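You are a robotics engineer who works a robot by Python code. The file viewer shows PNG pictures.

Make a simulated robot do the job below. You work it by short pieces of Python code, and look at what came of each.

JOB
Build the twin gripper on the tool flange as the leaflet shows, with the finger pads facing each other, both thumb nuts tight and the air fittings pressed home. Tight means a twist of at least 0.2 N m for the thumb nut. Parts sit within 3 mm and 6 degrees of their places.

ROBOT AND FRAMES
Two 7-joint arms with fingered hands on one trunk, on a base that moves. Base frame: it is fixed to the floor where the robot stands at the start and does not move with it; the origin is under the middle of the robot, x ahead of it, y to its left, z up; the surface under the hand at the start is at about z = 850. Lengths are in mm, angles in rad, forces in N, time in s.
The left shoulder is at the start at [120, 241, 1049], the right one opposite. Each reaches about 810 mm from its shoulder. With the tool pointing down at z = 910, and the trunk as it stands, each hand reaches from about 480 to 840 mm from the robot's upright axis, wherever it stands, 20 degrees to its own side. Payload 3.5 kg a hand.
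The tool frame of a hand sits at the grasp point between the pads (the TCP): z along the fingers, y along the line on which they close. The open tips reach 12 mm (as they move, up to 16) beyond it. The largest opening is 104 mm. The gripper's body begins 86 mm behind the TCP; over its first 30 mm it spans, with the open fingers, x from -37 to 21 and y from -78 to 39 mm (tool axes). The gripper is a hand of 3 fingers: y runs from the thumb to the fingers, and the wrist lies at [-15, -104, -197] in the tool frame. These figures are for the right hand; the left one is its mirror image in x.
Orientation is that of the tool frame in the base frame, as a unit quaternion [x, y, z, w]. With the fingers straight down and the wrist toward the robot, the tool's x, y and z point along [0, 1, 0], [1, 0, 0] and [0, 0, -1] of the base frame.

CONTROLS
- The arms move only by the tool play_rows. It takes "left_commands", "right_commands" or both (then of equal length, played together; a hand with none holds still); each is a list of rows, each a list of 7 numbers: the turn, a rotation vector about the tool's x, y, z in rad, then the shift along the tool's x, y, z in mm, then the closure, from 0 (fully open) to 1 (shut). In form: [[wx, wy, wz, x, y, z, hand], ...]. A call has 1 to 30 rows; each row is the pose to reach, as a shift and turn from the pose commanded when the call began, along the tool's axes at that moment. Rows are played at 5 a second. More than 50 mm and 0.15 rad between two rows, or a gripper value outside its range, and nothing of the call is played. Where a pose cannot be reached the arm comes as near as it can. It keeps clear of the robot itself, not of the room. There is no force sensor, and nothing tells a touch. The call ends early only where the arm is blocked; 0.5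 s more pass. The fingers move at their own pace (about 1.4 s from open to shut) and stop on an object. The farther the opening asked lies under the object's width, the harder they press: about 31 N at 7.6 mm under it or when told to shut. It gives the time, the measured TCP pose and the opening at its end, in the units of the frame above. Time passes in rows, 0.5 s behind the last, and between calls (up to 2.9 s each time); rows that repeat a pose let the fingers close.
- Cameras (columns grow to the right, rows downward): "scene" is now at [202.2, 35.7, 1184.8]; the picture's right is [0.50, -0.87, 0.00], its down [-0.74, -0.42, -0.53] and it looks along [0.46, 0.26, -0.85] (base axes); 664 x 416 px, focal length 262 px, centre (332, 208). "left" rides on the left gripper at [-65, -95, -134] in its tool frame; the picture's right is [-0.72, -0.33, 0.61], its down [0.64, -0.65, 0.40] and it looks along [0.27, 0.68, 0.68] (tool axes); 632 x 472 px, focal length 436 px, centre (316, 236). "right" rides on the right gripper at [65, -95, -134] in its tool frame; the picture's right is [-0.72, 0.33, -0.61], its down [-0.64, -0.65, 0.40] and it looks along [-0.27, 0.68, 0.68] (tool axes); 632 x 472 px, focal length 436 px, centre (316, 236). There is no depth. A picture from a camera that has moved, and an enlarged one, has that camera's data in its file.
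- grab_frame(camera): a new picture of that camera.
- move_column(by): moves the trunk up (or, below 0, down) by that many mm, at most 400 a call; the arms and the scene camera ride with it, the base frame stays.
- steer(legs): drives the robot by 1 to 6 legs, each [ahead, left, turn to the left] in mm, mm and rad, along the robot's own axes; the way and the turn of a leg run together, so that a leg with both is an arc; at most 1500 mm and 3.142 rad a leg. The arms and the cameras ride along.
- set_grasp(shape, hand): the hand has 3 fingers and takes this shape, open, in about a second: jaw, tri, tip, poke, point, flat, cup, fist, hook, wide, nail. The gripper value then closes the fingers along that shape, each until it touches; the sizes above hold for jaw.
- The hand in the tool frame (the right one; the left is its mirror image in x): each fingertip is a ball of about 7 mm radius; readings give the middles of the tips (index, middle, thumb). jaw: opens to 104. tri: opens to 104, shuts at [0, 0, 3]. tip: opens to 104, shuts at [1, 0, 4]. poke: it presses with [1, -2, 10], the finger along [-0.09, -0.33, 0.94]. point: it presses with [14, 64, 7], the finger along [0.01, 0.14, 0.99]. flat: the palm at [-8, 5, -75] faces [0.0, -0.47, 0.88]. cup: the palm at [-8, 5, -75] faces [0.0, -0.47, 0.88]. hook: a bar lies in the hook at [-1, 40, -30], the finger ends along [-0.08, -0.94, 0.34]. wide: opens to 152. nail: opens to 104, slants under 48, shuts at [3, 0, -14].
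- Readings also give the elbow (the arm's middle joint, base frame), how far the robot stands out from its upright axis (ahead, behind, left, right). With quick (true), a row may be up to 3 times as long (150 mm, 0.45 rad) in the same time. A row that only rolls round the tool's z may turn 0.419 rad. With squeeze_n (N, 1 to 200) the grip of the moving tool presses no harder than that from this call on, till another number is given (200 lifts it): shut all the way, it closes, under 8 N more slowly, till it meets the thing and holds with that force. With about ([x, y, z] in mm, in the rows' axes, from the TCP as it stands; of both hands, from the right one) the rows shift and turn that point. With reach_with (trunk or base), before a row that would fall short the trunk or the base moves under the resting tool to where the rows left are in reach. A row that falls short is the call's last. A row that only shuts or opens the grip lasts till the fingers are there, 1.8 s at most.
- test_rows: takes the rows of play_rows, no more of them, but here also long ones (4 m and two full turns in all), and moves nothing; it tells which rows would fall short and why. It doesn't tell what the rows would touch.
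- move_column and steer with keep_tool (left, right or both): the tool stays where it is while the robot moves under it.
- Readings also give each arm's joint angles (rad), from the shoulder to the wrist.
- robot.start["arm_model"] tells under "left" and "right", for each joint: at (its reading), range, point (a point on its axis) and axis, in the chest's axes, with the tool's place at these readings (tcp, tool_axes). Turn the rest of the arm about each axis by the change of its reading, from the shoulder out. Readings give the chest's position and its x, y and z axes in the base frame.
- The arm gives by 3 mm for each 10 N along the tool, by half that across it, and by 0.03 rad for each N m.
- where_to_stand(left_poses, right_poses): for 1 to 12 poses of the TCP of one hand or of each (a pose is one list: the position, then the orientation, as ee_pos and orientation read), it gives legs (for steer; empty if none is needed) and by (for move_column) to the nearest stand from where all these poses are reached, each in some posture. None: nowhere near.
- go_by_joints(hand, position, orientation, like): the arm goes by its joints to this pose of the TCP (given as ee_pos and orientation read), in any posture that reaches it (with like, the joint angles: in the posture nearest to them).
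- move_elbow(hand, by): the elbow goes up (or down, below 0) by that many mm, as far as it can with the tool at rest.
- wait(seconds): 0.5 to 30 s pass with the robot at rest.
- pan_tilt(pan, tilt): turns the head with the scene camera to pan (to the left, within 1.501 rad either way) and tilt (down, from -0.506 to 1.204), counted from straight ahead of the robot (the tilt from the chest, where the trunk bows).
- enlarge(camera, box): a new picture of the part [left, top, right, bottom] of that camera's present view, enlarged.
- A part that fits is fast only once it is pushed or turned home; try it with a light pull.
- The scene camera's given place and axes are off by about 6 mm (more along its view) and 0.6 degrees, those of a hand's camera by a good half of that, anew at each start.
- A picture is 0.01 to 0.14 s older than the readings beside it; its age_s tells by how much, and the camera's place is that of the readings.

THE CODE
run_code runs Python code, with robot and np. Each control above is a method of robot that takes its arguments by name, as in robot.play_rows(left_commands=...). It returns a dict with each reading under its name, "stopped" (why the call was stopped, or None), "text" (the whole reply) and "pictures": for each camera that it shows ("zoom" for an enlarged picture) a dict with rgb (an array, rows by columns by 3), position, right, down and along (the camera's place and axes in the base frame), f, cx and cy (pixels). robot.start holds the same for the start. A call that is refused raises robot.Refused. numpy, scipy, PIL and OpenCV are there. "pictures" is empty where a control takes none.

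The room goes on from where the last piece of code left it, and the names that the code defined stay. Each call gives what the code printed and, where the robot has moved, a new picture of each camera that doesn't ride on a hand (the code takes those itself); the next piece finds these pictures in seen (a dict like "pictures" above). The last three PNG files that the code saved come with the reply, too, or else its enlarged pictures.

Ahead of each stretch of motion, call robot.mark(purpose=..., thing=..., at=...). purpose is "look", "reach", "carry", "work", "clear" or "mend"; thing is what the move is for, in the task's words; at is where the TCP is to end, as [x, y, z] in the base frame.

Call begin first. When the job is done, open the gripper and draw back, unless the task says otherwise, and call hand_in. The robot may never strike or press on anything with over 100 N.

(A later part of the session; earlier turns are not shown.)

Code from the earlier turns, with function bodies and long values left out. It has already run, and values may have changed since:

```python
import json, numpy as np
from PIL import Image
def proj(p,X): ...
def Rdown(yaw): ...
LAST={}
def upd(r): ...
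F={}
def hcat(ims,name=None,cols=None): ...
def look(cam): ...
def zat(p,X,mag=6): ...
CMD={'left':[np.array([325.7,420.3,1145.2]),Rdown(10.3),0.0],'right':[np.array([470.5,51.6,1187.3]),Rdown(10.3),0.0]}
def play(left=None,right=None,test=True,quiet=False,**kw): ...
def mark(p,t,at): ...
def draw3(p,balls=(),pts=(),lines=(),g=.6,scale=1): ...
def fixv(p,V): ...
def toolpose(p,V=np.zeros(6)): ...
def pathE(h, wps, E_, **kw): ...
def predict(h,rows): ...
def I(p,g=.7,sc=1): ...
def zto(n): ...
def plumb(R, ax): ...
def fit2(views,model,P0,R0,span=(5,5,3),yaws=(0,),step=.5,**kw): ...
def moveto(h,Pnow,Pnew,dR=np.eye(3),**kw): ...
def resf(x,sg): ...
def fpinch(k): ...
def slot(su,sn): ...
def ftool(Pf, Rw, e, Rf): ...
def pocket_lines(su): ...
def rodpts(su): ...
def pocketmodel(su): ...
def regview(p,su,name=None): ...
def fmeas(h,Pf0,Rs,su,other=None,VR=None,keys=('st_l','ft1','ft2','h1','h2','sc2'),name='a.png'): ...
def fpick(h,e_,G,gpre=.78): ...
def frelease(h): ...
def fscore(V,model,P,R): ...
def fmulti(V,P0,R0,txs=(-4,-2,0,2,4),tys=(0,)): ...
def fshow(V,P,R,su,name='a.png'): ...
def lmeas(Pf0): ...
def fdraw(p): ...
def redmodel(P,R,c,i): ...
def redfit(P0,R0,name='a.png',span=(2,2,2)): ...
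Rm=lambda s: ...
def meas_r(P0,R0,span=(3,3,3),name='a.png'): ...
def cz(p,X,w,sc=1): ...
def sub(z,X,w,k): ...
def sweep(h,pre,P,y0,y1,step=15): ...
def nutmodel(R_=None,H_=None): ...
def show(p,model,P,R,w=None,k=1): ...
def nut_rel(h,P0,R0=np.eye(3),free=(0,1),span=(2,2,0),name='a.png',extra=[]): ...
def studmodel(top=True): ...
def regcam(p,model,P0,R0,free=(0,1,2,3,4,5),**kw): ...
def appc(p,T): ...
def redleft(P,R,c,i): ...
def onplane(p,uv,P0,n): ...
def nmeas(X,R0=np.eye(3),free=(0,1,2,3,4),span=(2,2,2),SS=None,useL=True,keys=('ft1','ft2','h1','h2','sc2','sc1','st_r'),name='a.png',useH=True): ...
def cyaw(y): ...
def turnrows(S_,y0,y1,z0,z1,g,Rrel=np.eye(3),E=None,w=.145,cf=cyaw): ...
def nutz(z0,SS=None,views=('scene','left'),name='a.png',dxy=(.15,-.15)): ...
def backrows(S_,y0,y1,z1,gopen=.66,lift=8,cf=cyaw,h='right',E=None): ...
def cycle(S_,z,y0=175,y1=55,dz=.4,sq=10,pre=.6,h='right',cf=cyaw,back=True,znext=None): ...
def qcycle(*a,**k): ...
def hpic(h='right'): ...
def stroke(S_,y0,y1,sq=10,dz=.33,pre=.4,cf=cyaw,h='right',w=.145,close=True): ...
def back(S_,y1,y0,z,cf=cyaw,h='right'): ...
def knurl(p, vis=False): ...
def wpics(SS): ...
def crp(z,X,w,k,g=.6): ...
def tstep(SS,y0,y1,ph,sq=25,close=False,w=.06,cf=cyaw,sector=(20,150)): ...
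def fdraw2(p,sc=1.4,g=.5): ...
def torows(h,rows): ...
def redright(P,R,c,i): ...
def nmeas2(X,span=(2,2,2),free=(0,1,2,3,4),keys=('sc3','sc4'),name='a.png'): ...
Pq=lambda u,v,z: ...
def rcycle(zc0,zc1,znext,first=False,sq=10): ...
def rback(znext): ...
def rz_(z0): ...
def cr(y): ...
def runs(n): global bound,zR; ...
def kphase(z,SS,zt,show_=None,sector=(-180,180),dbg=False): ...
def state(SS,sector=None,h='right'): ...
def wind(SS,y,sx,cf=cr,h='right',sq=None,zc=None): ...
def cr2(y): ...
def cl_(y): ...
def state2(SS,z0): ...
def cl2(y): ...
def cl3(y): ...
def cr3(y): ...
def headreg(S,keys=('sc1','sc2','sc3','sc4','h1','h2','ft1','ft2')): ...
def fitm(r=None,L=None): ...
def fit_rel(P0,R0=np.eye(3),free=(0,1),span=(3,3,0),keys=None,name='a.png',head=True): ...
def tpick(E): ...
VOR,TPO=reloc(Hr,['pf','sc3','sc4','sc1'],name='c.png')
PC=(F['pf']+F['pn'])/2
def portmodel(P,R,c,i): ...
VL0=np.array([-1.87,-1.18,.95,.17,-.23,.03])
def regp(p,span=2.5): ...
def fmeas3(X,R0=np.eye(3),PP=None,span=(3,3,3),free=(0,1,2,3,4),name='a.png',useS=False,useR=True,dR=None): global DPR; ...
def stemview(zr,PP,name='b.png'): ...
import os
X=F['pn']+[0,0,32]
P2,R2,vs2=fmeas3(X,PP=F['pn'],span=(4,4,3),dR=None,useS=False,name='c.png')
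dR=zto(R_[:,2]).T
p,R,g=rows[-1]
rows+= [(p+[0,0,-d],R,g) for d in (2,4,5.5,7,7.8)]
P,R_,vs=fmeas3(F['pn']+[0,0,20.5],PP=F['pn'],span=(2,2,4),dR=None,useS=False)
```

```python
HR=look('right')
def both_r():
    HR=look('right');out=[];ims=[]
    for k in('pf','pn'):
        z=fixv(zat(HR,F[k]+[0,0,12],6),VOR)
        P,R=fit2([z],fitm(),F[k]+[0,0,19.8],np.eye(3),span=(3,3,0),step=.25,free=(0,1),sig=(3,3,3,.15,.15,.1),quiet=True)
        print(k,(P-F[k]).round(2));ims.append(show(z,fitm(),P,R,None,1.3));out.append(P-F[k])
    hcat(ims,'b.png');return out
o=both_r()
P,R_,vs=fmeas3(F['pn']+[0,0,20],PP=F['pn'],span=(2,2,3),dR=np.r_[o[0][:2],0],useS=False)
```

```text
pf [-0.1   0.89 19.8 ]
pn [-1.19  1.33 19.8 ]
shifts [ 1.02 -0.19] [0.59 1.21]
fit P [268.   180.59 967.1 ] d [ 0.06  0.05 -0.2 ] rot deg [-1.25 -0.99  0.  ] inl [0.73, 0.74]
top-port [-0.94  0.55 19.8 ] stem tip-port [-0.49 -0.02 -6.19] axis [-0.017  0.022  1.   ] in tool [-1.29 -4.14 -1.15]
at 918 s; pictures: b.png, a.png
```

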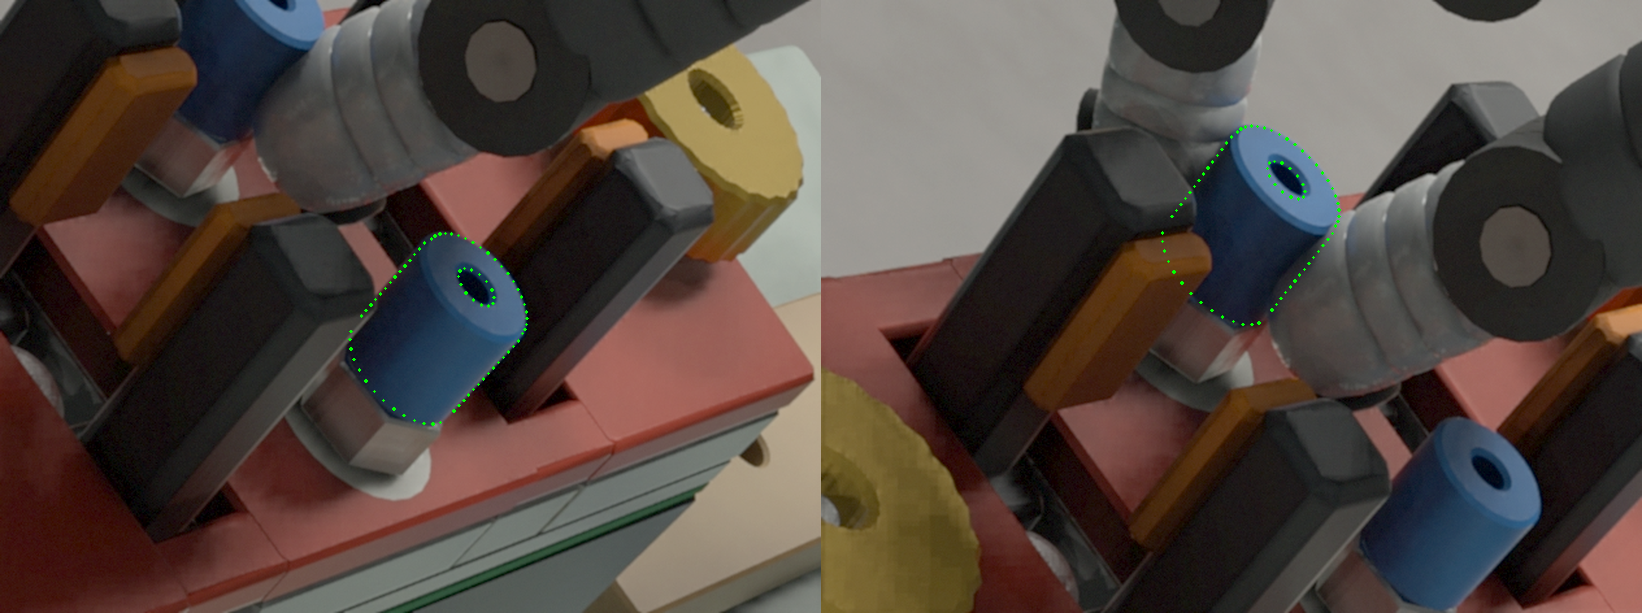

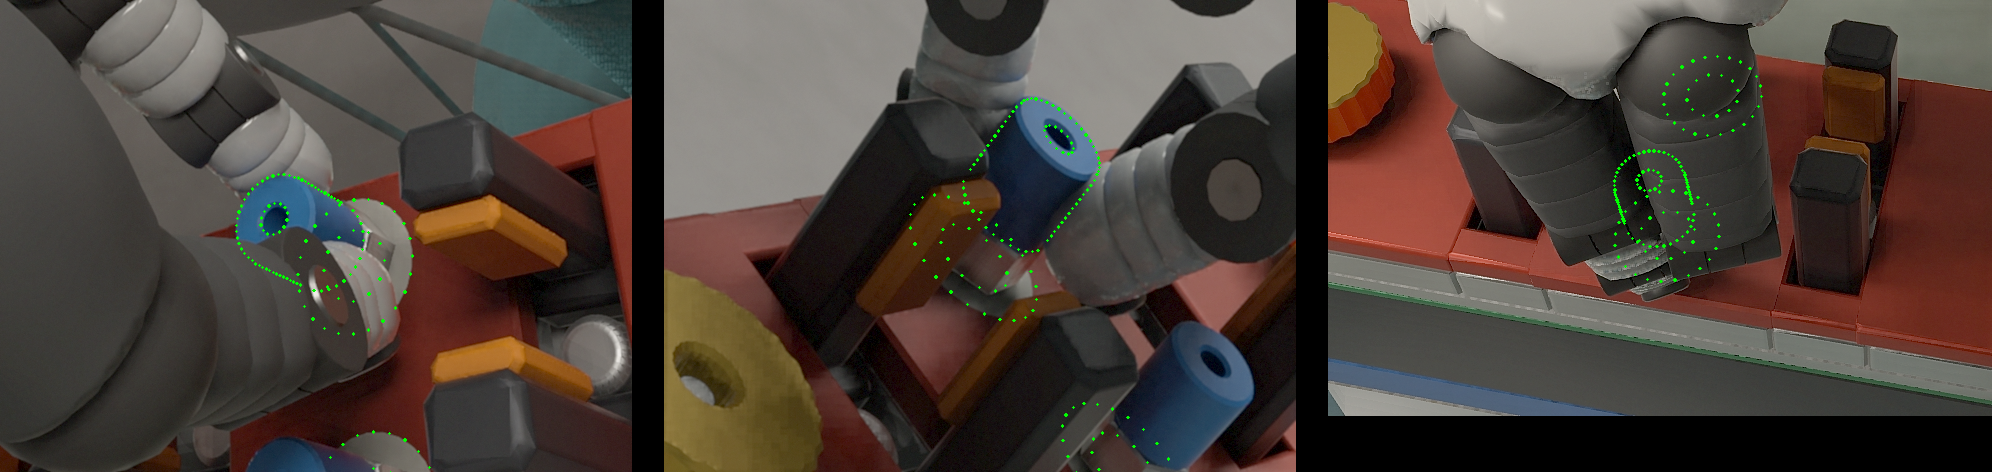

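```python
p,R,g=CMD['left']
up=np.r_[F['pn'][:2]+[1,0],1020]
mark('clear','air fitting',up)
play(left=[(p+[0.5,-0.6,0],R,.9),(p+[0,-1,0],R,.8),(p+[0,-1,0],R,.8)]+[(np.r_[p[:2]+[0,-1],z],Rdown(-152),.8) for z in(973,985,1003,1015,1020)],squeeze_n=200)
mark('reach','air fitting',np.r_[F['pn'][:2],977])
upd(robot.set_grasp(shape='poke',hand='left'));CMD['left'][2]=0
print(LAST['left_fingertips'],LAST['left_ee_pos'],LAST['left_finger_gap'])
H=look('left');S=look('scene')
hcat([I(H,.8),I(zat(S,F['pn']+[15,0,30],3),.8),I(fixv(zat(look('right'),F['pn']+[15,0,30],3),VOR),.8)],'a.png')
```

```text
t=920.7 n=8 left cmd [ 268.3  178.6 1020. ] err [ 0.   0.9 -0.6] rot [ 1.  2. -5.] gap 21.6 tips [[-0.3, 17.5, 4.5], [8.9, -4.0, -48.5], [-0.1, -19.2, 3.2]] elbow [256.6, 454.4, 1131.9] q [2.082, 0.417, -1.321, 1.772, 2.506, -1.707, -1.272]
{"left joints allow a turn about the tool's z of": [1.745, -2.618]}
[[-2.2, 3.8, 3.4], [10.5, -2.9, -40.8], [-11.1, 1.0, -38.4]] [268.1, 179.6, 1019.4] 0.1
at 922 s; pictures: scene, a.png
```

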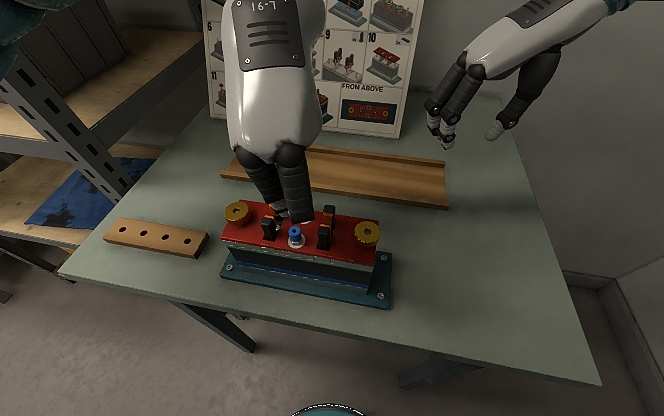

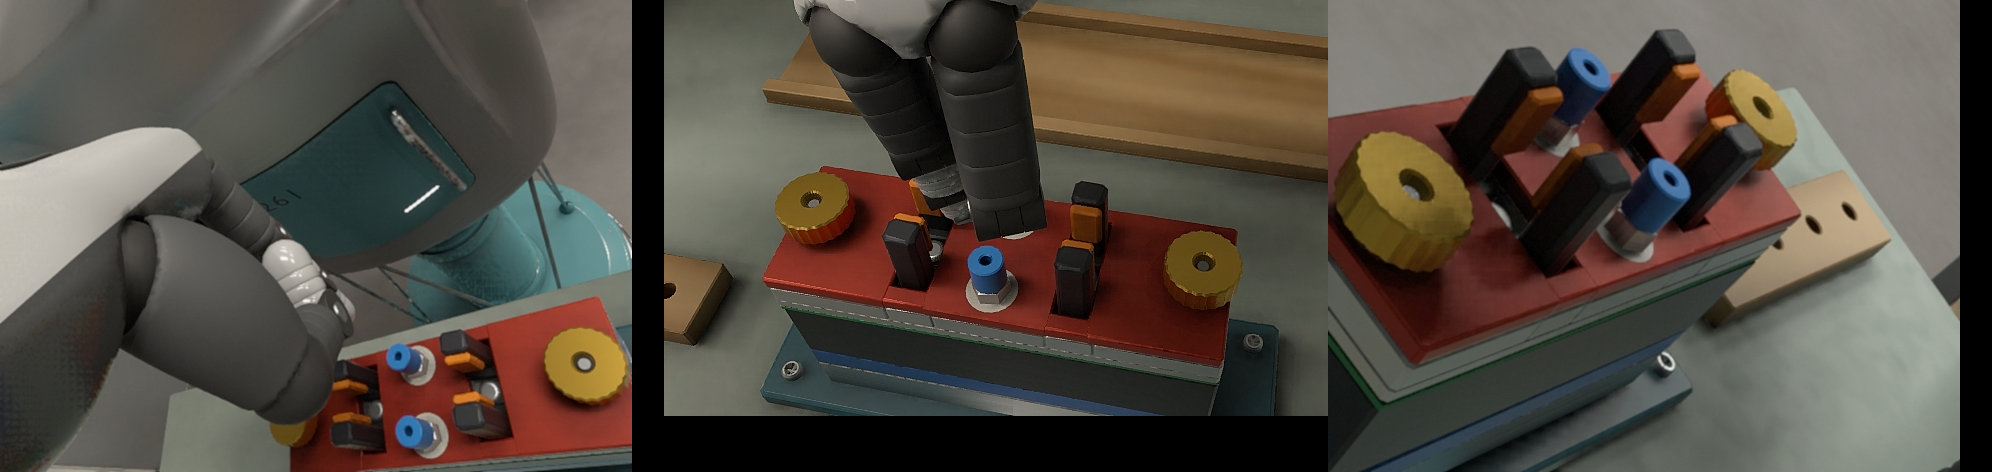

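```python
def fboth(use=('left','right','scene'),name='a.png',ks=('pf','pn')):
    src={c:look(c) for c in use};out={};ims=[]
    for k in ks:
        vs=[]
        for c in use:
            if c=='left': z=fixv(zat(src[c],PC+[0,0,8],3),VL0)
            elif c=='right': z=fixv(zat(src[c],PC+[0,0,10],5),VOR)
            else: z=zat(src[c],PC+[0,0,8],6)
            z,d=regp(z);vs.append(z)
        P,R=fit2(vs,fitm(),F[k]+[0,0,19.5],np.eye(3),span=(2,2,2),free=(0,1,2,3,4),sig=(3,3,3,.15,.15,.1),quiet=True)
        print(k,'top-port',(P-F[k]).round(2),'axis',R[:,2].round(3));out[k]=(P,R,vs)
        ims+=[draw3(v,pts=list(P+fitm()(P,R,v['position'],0)[0]@R.T)+list(PC+portmodel(0,0,0,0)[0][::2])) for v in vs]
    hcat(ims,name,len(use));return out
B0=fboth(('left','right'))
S=look('scene');zn0=zat(S,F['pn']+[0,0,8],6);HR=look('right');zr0=fixv(zat(HR,PC+[0,0,10],6),VOR)
hcat([I(zn0,.7,1.4),I(zr0,.7,1.4)],'b.png')
```

```text
pf top-port [ 0.28 -0.18 20.01] axis [-0.016 -0.036  0.999]
pn top-port [-0.34 -0.3  19.94] axis [-0.009 -0.005  1.   ]
at 922 s; pictures: a.png, b.png
```

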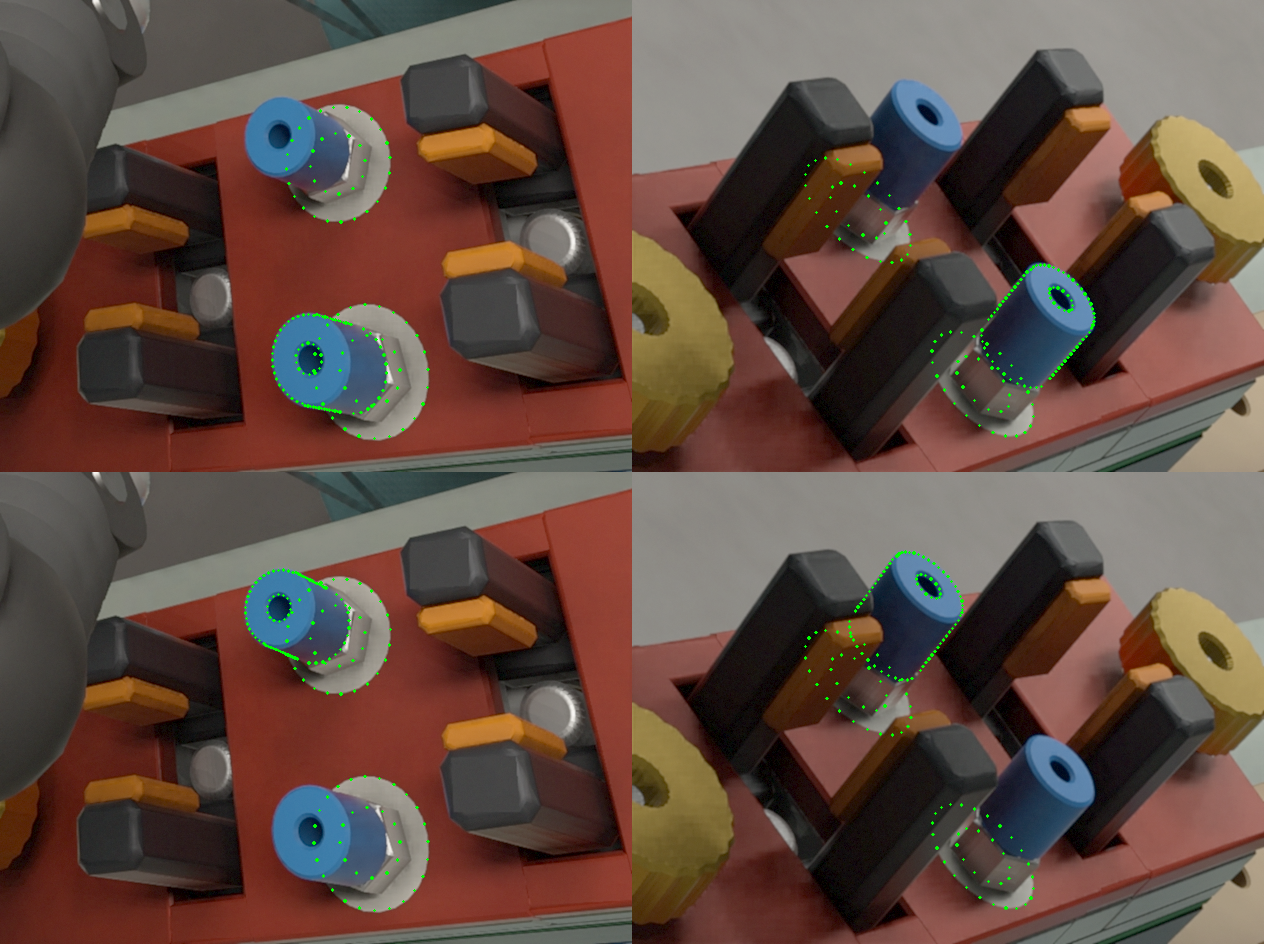

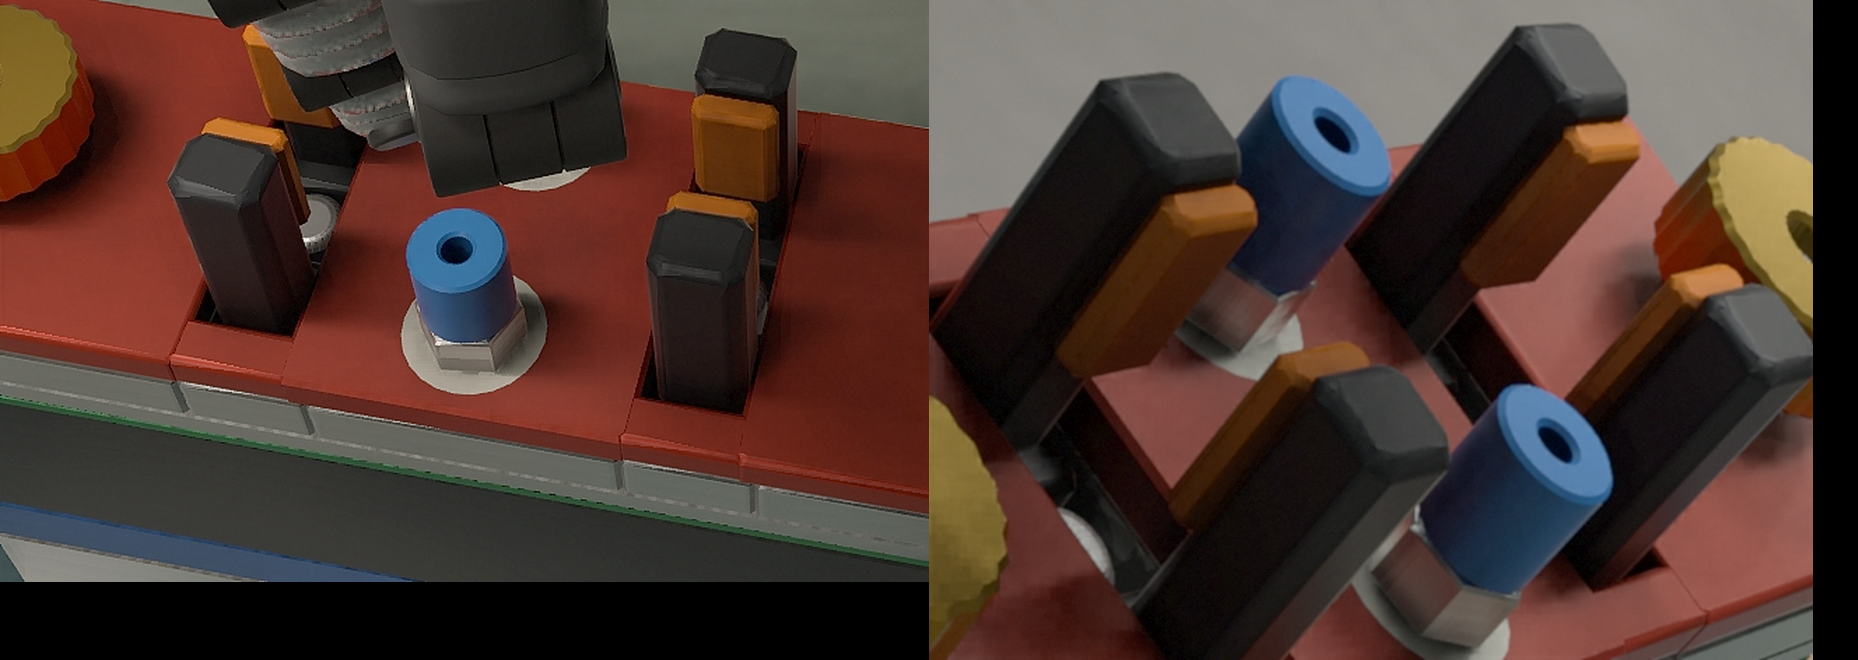

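```python
dd=np.array([0.055,-0.2,0.978]);dd/=np.linalg.norm(dd)
RPK=plumb(Rdown(-152),-dd);print(RPK@dd)
EP=np.array([-1.5,0.8,10.1])
TN=F['pn']+[0,0,20];TF=F['pf']+[0,0,20]
c_=np.array([2.4,2.0,1.0])
rows=pathE('left',[(TN+c_+[0,0,14],RPK),(TN+c_+[0,0,4],RPK)],EP,v=14,w=.08,rad=6,vend=4,acc=.5)
predict('left',rows)
mark('reach','air fitting',rows[-1][0])
play(left=rows)
def pview(T,name='a.png'):
    H=look('left');zl,dl=regp(fixv(zat(H,T,3),VL0));TP=toolpose(H,VL0);TP=(TP[0]-np.r_[dl,0],TP[1])
    B=TP[0]+TP[1]@np.array(LAST['left_fingertips'][0]);print('ball centre - top',(B-T).round(1),'EP - top',(TP[0]+TP[1]@EP-T).round(1),'shift',dl)
    vs=[zl,fixv(zat(look('right'),T,6),VOR),zat(look('scene'),T,6)]
    hcat([draw3(v,pts=[T,B,TP[0]+TP[1]@EP]) for v in vs],name);return vs
vs=pview(TN)
```

```text
[-4.71527575e-18  6.38275433e-18 -1.00000000e+00]
min clear post/leaflet/stud, elbow z [  64.  203.  100. 1089.] end q [ 1.94  0.4  -1.38  1.67  2.55 -1.74 -1.35] elbow [ 265.  455. 1089.]
t=924.0 n=6 left cmd [274.8 181.5 981.9] err [-1.1  0.6 -1. ] rot [-5. -3. -3.] gap 0.1 tips [[-2.3, 0.0, 3.0], [9.8, -3.2, -47.0], [-6.6, -3.5, -41.3]] elbow [266.1, 456.8, 1091.1] q [1.948, 0.414, -1.381, 1.682, 2.552, -1.731, -1.356]
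{"left joints allow a turn about the tool's z of": [1.571, -4.887]}
ball centre - top [ 1.7  1.7 11.6] EP - top [0.  0.3 4.8] shift [ 1.49 -0.01]
at 924 s; pictures: scene, a.png
```

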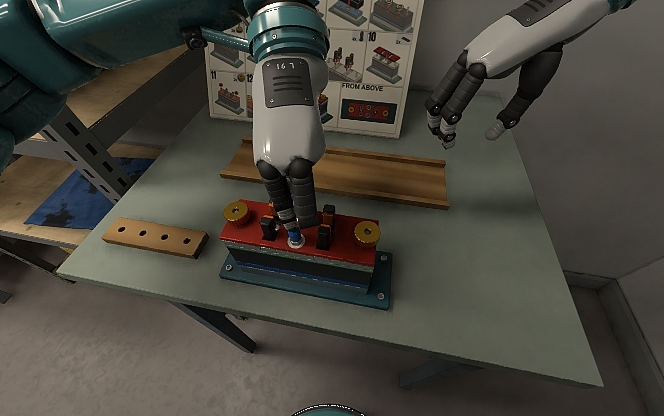

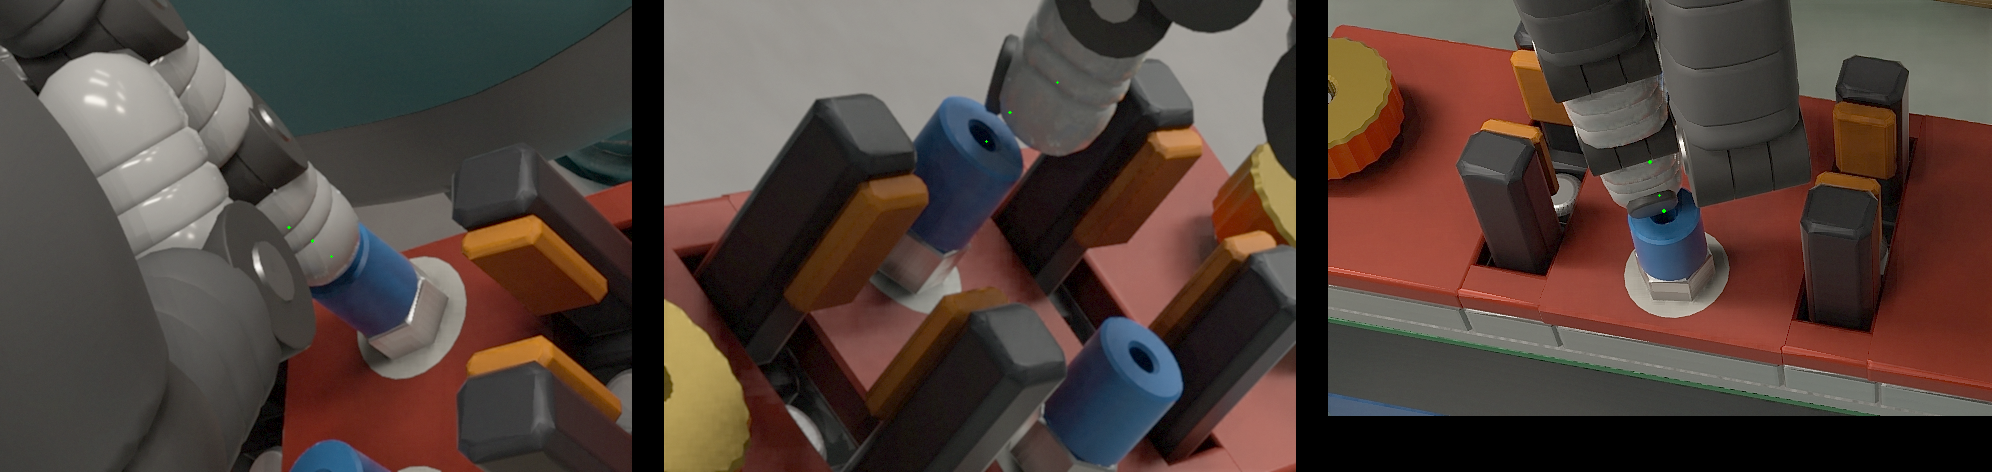

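```python
ims=[]
for v in vs:
    u,w=proj(v,TN+[0,0,5]);im=I(v,.7).crop((int(u)-110,int(w)-110,int(u)+110,int(w)+110)).resize((660,660),Image.LANCZOS);ims.append(im);print(int(u)-110,int(w)-110)
hcat(ims,'b.png')
```

```text
200 130
235 0
222 84
at 924 s; pictures: b.png
```

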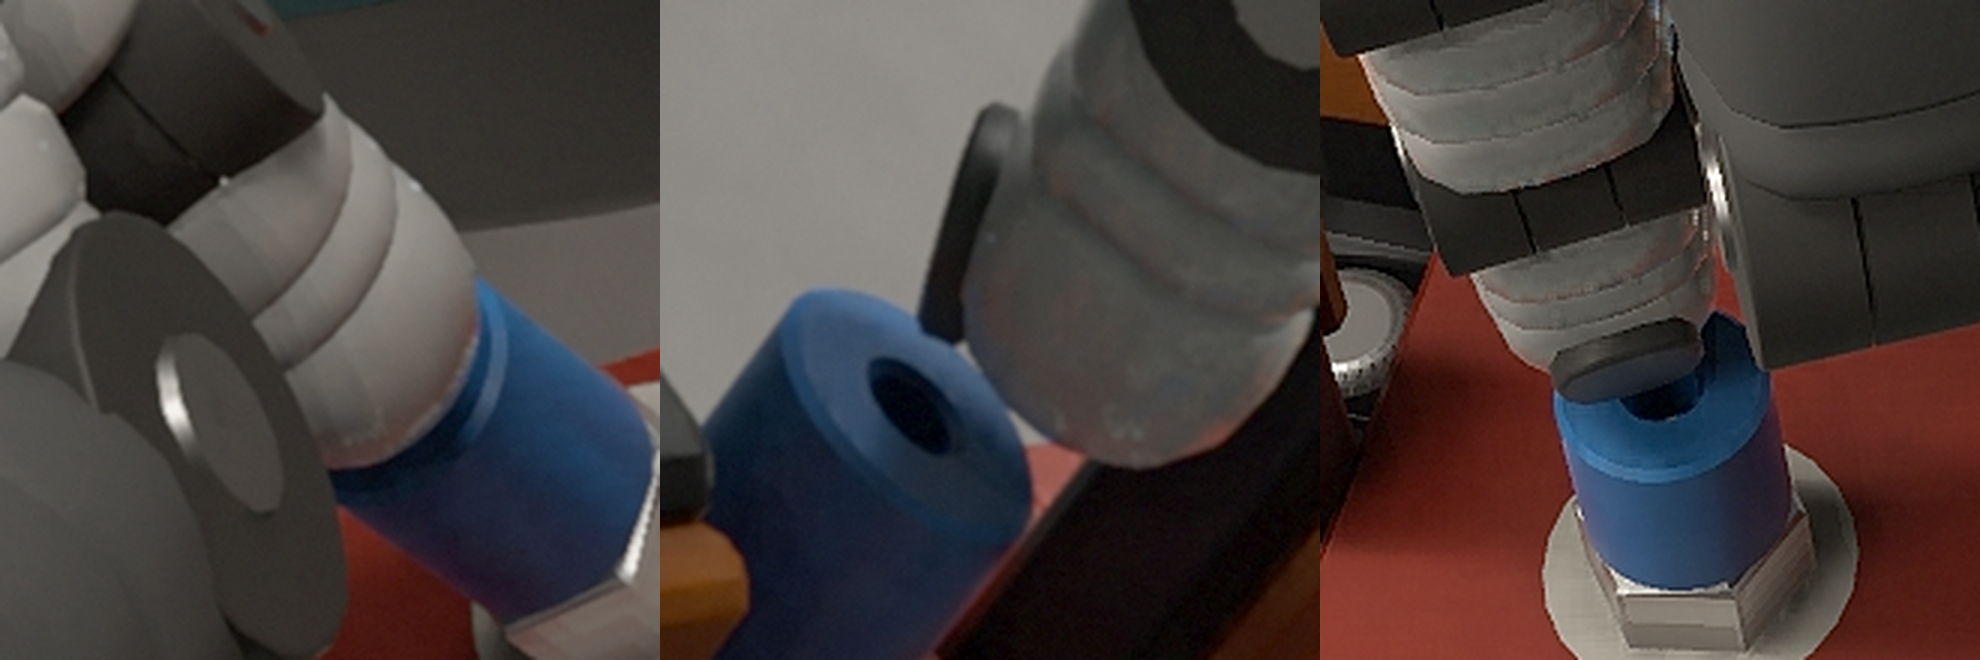

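```python
def tri3(vs,pts):
    A=np.zeros((3,3));b=np.zeros(3)
    for v,(u,w) in zip(vs,pts):
        d=np.array(v['along'])+np.array(v['right'])*(u-v['cx'])/v['f']+np.array(v['down'])*(w-v['cy'])/v['f'];d/=np.linalg.norm(d)
        M=np.eye(3)-np.outer(d,d);A+=M;b+=M@np.array(v['position'])
    return np.linalg.solve(A,b)
print([proj(v,TN).round(1) for v in vs])
o1=proj(vs[1],TN)-np.array([319,135]);o2=proj(vs[2],TN)-np.array([335,212])
Bc=tri3(vs,[(302,235),np.array([393,98])+o1,np.array([315,174])+o2]);print(Bc-TN)
print(tri3(vs[:2],[(302,235),np.array([393,98])+o1])-TN)
```

```text
[array([331.6, 256.6]), array([322.5, 141.3]), array([336.1, 211.1])]
[1.96657145 2.9172939  9.20586115]
[2.68438682 2.91168208 9.85004244]
at 924 s; pictures: none, as the robot has not moved
```

```python
p,R,g=CMD['left'];p0=p+[-2.0,-2.9,0]
rows=[(p0+[0,0,-d],R,0.) for d in (0.3,2.5,5,7.5,10)]
mark('work','air fitting',p0+[0,0,-4])
play(left=rows)
vs=pview(TN)
o=both_r()
```

```text
t=925.1 n=5 left cmd [272.8 178.6 971.9] err [-0.8  0.3  6.8] rot [-2.  2. -4.] gap 0.1 tips [[-2.3, 0.0, 3.0], [9.8, -3.2, -47.0], [-6.6, -3.5, -41.3]] elbow [267.0, 455.5, 1087.5] q [1.937, 0.407, -1.381, 1.688, 2.548, -1.724, -1.347]
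{"left joints allow a turn about the tool's z of": [1.571, -4.887]}
ball centre - top [-0.6 -0.1  9.9] EP - top [-2.4 -1.5  3.1] shift [ 0.27 -1.61]
pf [ 0.29 -1.94 19.8 ]
pn [-0.21 -2.54 19.8 ]
at 925 s; pictures: scene, a.png, b.png
```

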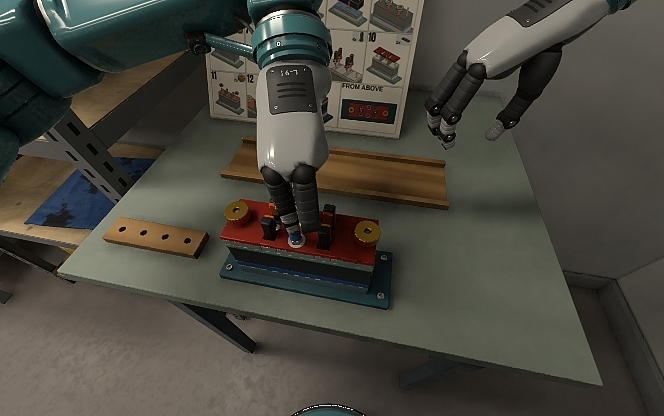

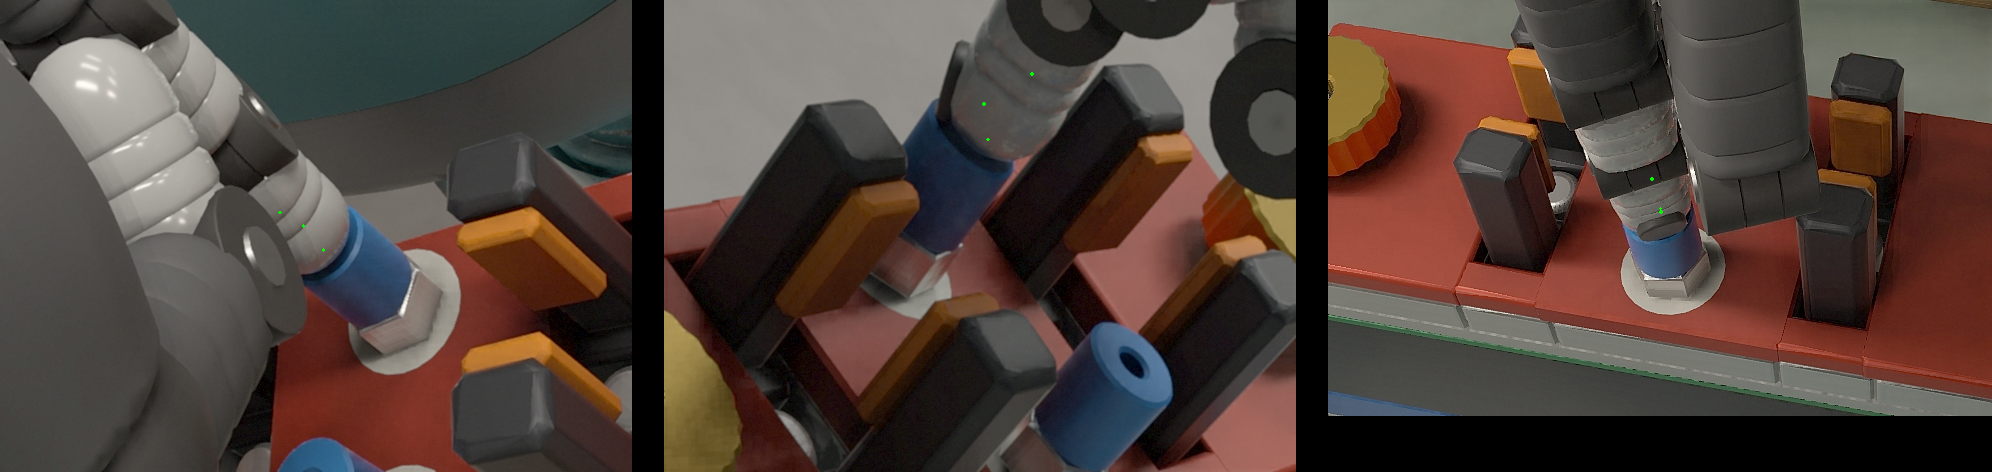

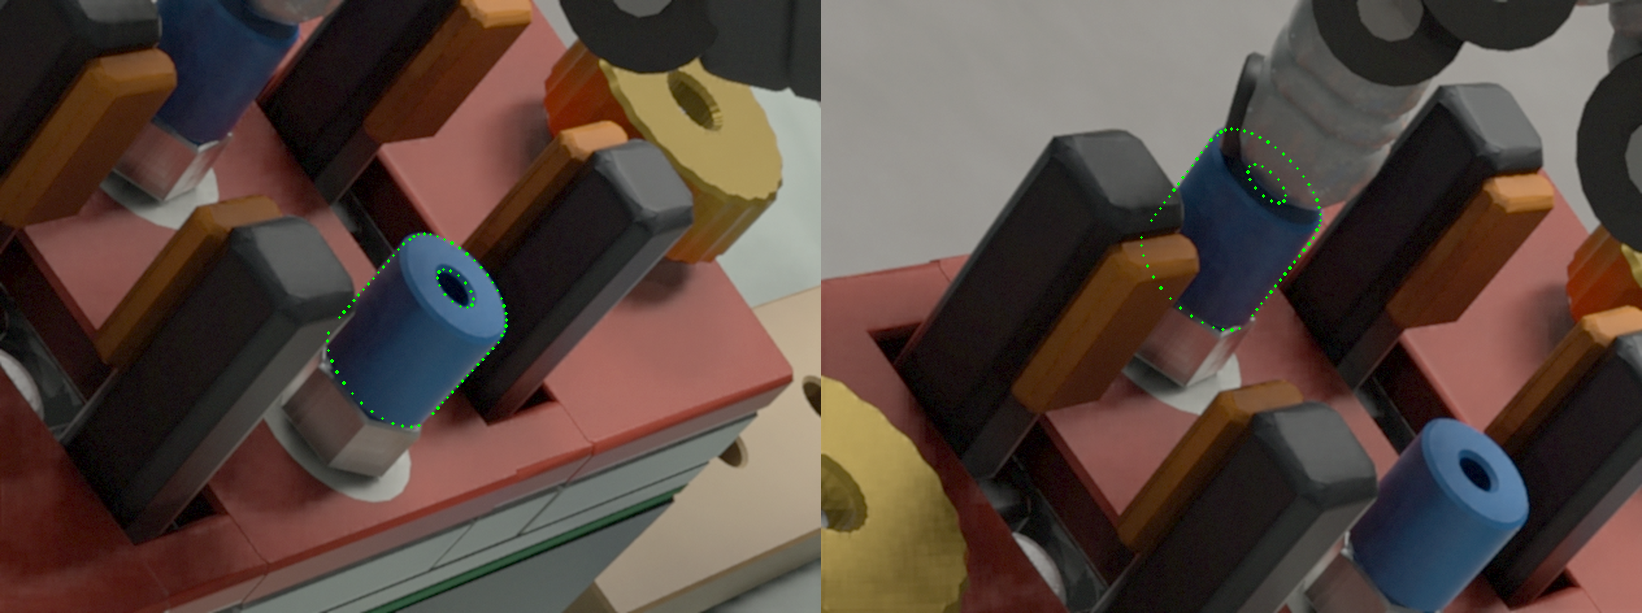

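```python
ims=[];VV=[]
for c,V_ in(('left',VL0),('right',VOR),('scene',np.zeros(6))):
    z=fixv(zat(look(c),F['pn']+[0,0,5],6),V_);u,w=proj(z,F['pn']+[0,0,5]);h=130 if c=='left' else 75
    ims.append(I(z,.65).crop((int(u)-h,int(w)-h,int(u)+h,int(w)+h)).resize((660,660),Image.LANCZOS));VV.append((z,int(u)-h,int(w)-h,660/2/h))
hcat(ims,'a.png')
print(os.listdir('.')[:40],len(os.listdir('.')))
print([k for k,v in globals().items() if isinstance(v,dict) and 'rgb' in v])
```

```text
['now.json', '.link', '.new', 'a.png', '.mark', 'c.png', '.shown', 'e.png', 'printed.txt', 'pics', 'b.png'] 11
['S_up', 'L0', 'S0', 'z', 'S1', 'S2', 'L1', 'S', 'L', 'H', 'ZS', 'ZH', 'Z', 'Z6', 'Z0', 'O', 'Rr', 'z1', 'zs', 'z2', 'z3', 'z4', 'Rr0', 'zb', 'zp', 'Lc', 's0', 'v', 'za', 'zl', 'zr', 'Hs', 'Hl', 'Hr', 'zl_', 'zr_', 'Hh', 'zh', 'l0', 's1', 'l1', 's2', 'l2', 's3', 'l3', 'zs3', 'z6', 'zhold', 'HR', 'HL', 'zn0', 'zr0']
at 925 s; pictures: a.png
```

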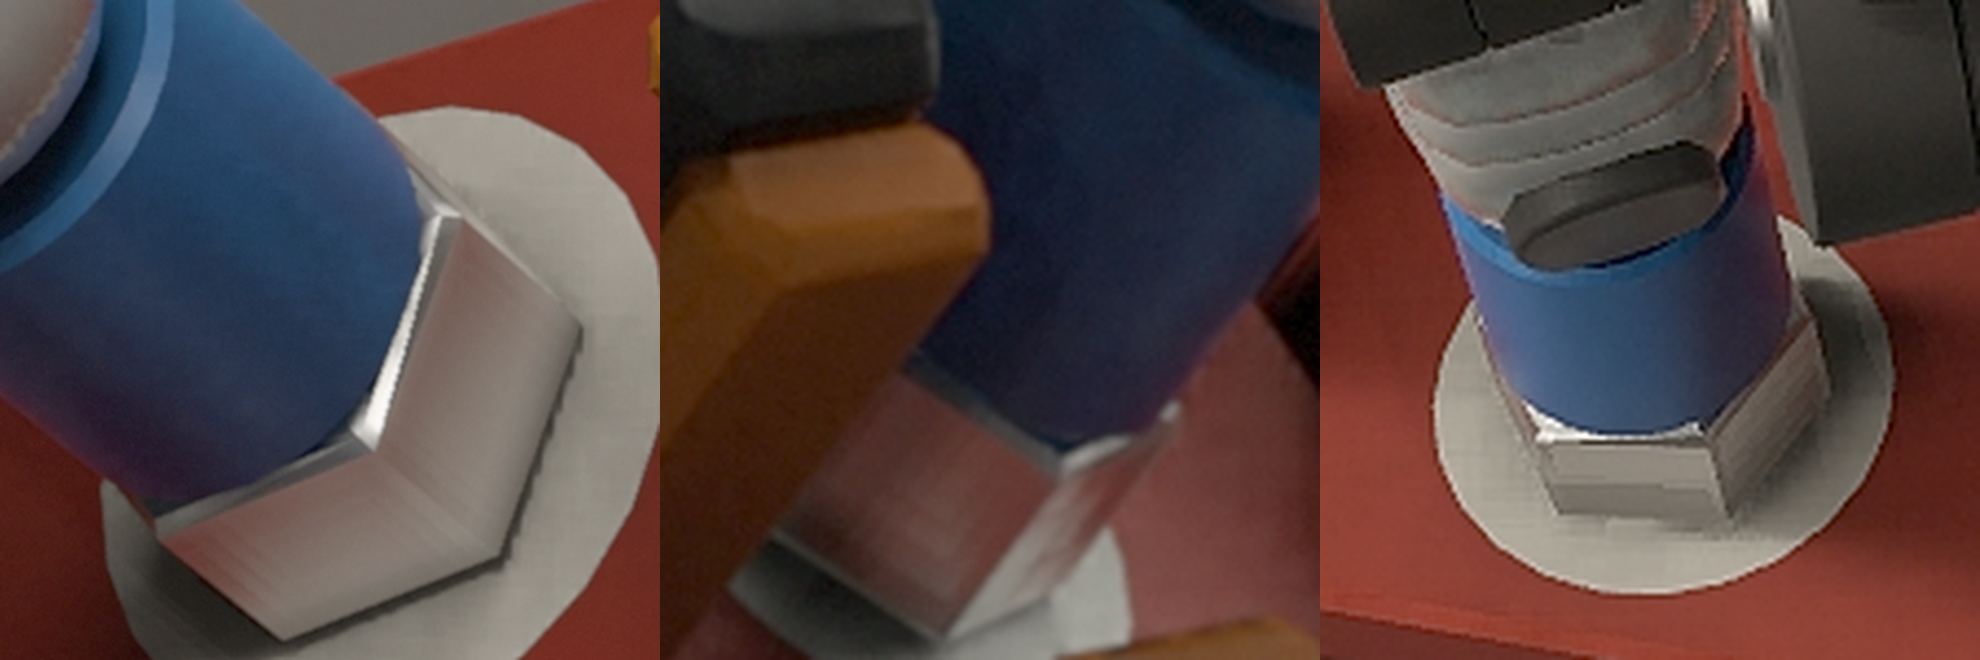

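```python
from scipy.optimize import least_squares
def ringm(P,R,C,k=0):
    pts=portmodel(P,R,C,k)
    return pts
reg=[]
for z,x0,y0,sc in VV:
    q,d=regp(z,3.5);print(d);reg.append(q)
obs=[(0,'b',[(582,325),(500,555),(285,640)]),(0,'t',[(460,215),(375,450),(158,535)]),(2,'b',[(238,514),(410,517),(508,393)]),(2,'t',[(222,447),(388,450),(492,325)]),(1,'b',[(285,640)]),(1,'t',[(400,475),(518,410)])]
def res(x):
    r=[]
    for i,k,pts in obs:
        z,x0,y0,sc=VV[i];a=x[3]+np.arange(6)*np.pi/3
        C=F['pn']+np.c_[x[0]+x[2]*np.cos(a),x[1]+x[2]*np.sin(a),np.full(6,x[4] if k=='b' else x[5])]
        uv=np.array([proj(reg[i],c) for c in C]);mm=np.linalg.norm(np.array(z['position'])-F['pn'])/z['f']
        for p_ in pts:
            o_=np.array([x0,y0])+np.array(p_)/sc;j=np.argmin(np.linalg.norm(uv-o_,axis=1));r+=list((uv[j]-o_)*mm)
    return np.array(r)
best=min((least_squares(res,[0,0,7,a0,.5,7]) for a0 in np.arange(0,1.05,.15)),key=lambda s:s.cost);print(best.x.round(2),best.fun.round(2))
ims=[]
for q,(z,x0,y0,sc) in zip(reg,VV):
    ims.append(draw3(q,pts=list(PC+portmodel(0,0,0,0)[0][::2])))
hcat(ims,'b.png')
```

```text
[ 0.16 -1.66]
[ 1.21 -0.85]
[0.05 0.17]
[-0.63 -0.36  6.61  0.76  0.16  6.55] [-0.54 -0.23 -0.33 -0.56  0.22 -0.75 -0.58  0.11 -0.38 -0.29  0.17 -0.4
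  0.24  0.33 -0.22  0.56 -0.16  0.83  0.06 -0.23 -0.02  0.   -0.13  0.27
  0.47  0.57  0.74  0.85  0.71  1.21]
at 925 s; pictures: b.png
```

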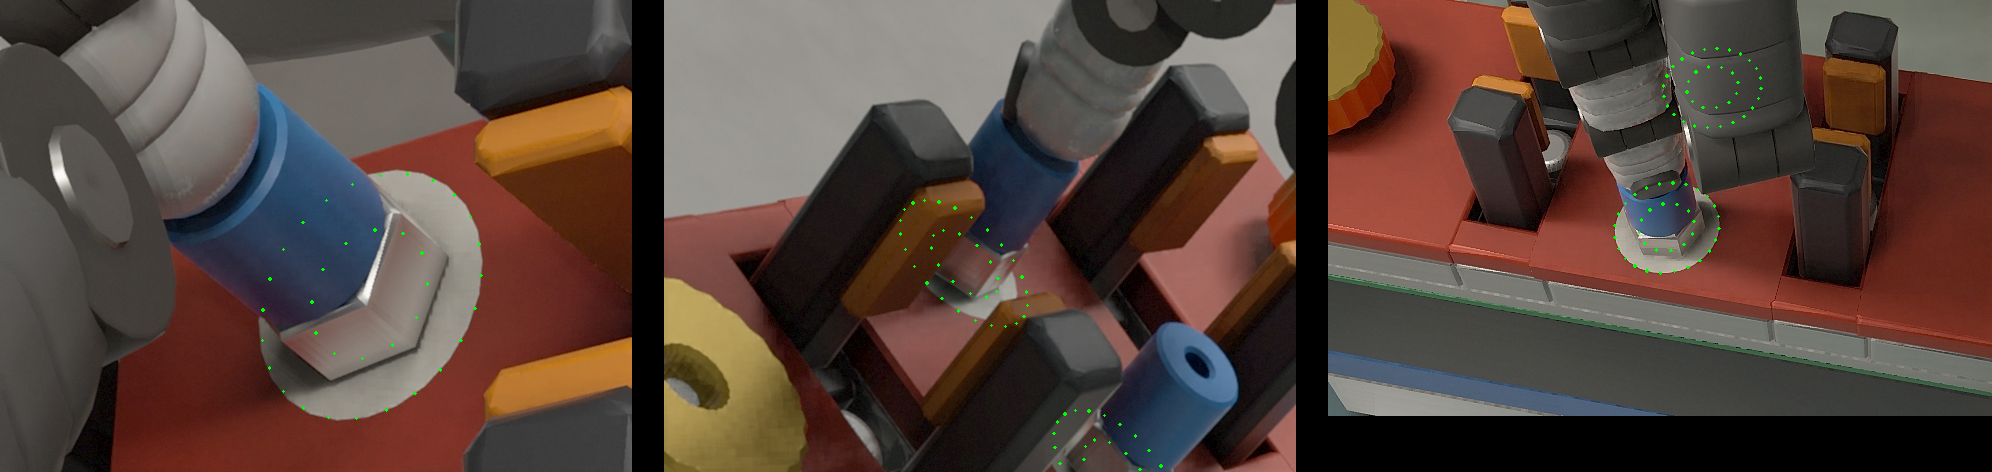

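```python
obs=obs[:4]
best=min((least_squares(res,[0,0,7,a0,.5,7]) for a0 in np.arange(0,1.05,.15)),key=lambda s:s.cost);print(best.x.round(2),best.fun.round(2))
names=['S_up','L0','S0','S1','S2','L1','L','Rr0','Rr','Lc','O','Z','Z0']
hcat([I(globals()[k],.8,.7) for k in names],'b.png',4)
print(sorted(os.listdir('pics'))[:30],len(os.listdir('pics')))
```

```text
[-0.27 -0.13  6.96  0.77  0.45  6.61] [-0.22 -0.25 -0.06 -0.19  0.15 -0.18 -0.13  0.18  0.01  0.18  0.23  0.28
 -0.05  0.12 -0.12  0.29  0.09  0.26 -0.2  -0.33  0.1  -0.15  0.15 -0.19]
['000_left.json', '000_left.png', '000_right.json', '000_right.png', '000_scene.json', '000_scene.png', '001_scene.json', '001_scene.png', '002_zoom.json', '002_zoom.png', '004_scene.json', '004_scene.png', '005_zoom.json', '005_zoom.png', '006_zoom.json', '006_zoom.png', '007_zoom.json', '007_zoom.png', '008_zoom.json', '008_zoom.png', '009_zoom.json', '009_zoom.png', '010_zoom.json', '010_zoom.png', '011_zoom.json', '011_zoom.png', '012_zoom.json', '012_zoom.png', '013_zoom.json', '013_zoom.png'] 4438
at 925 s; pictures: b.png
```

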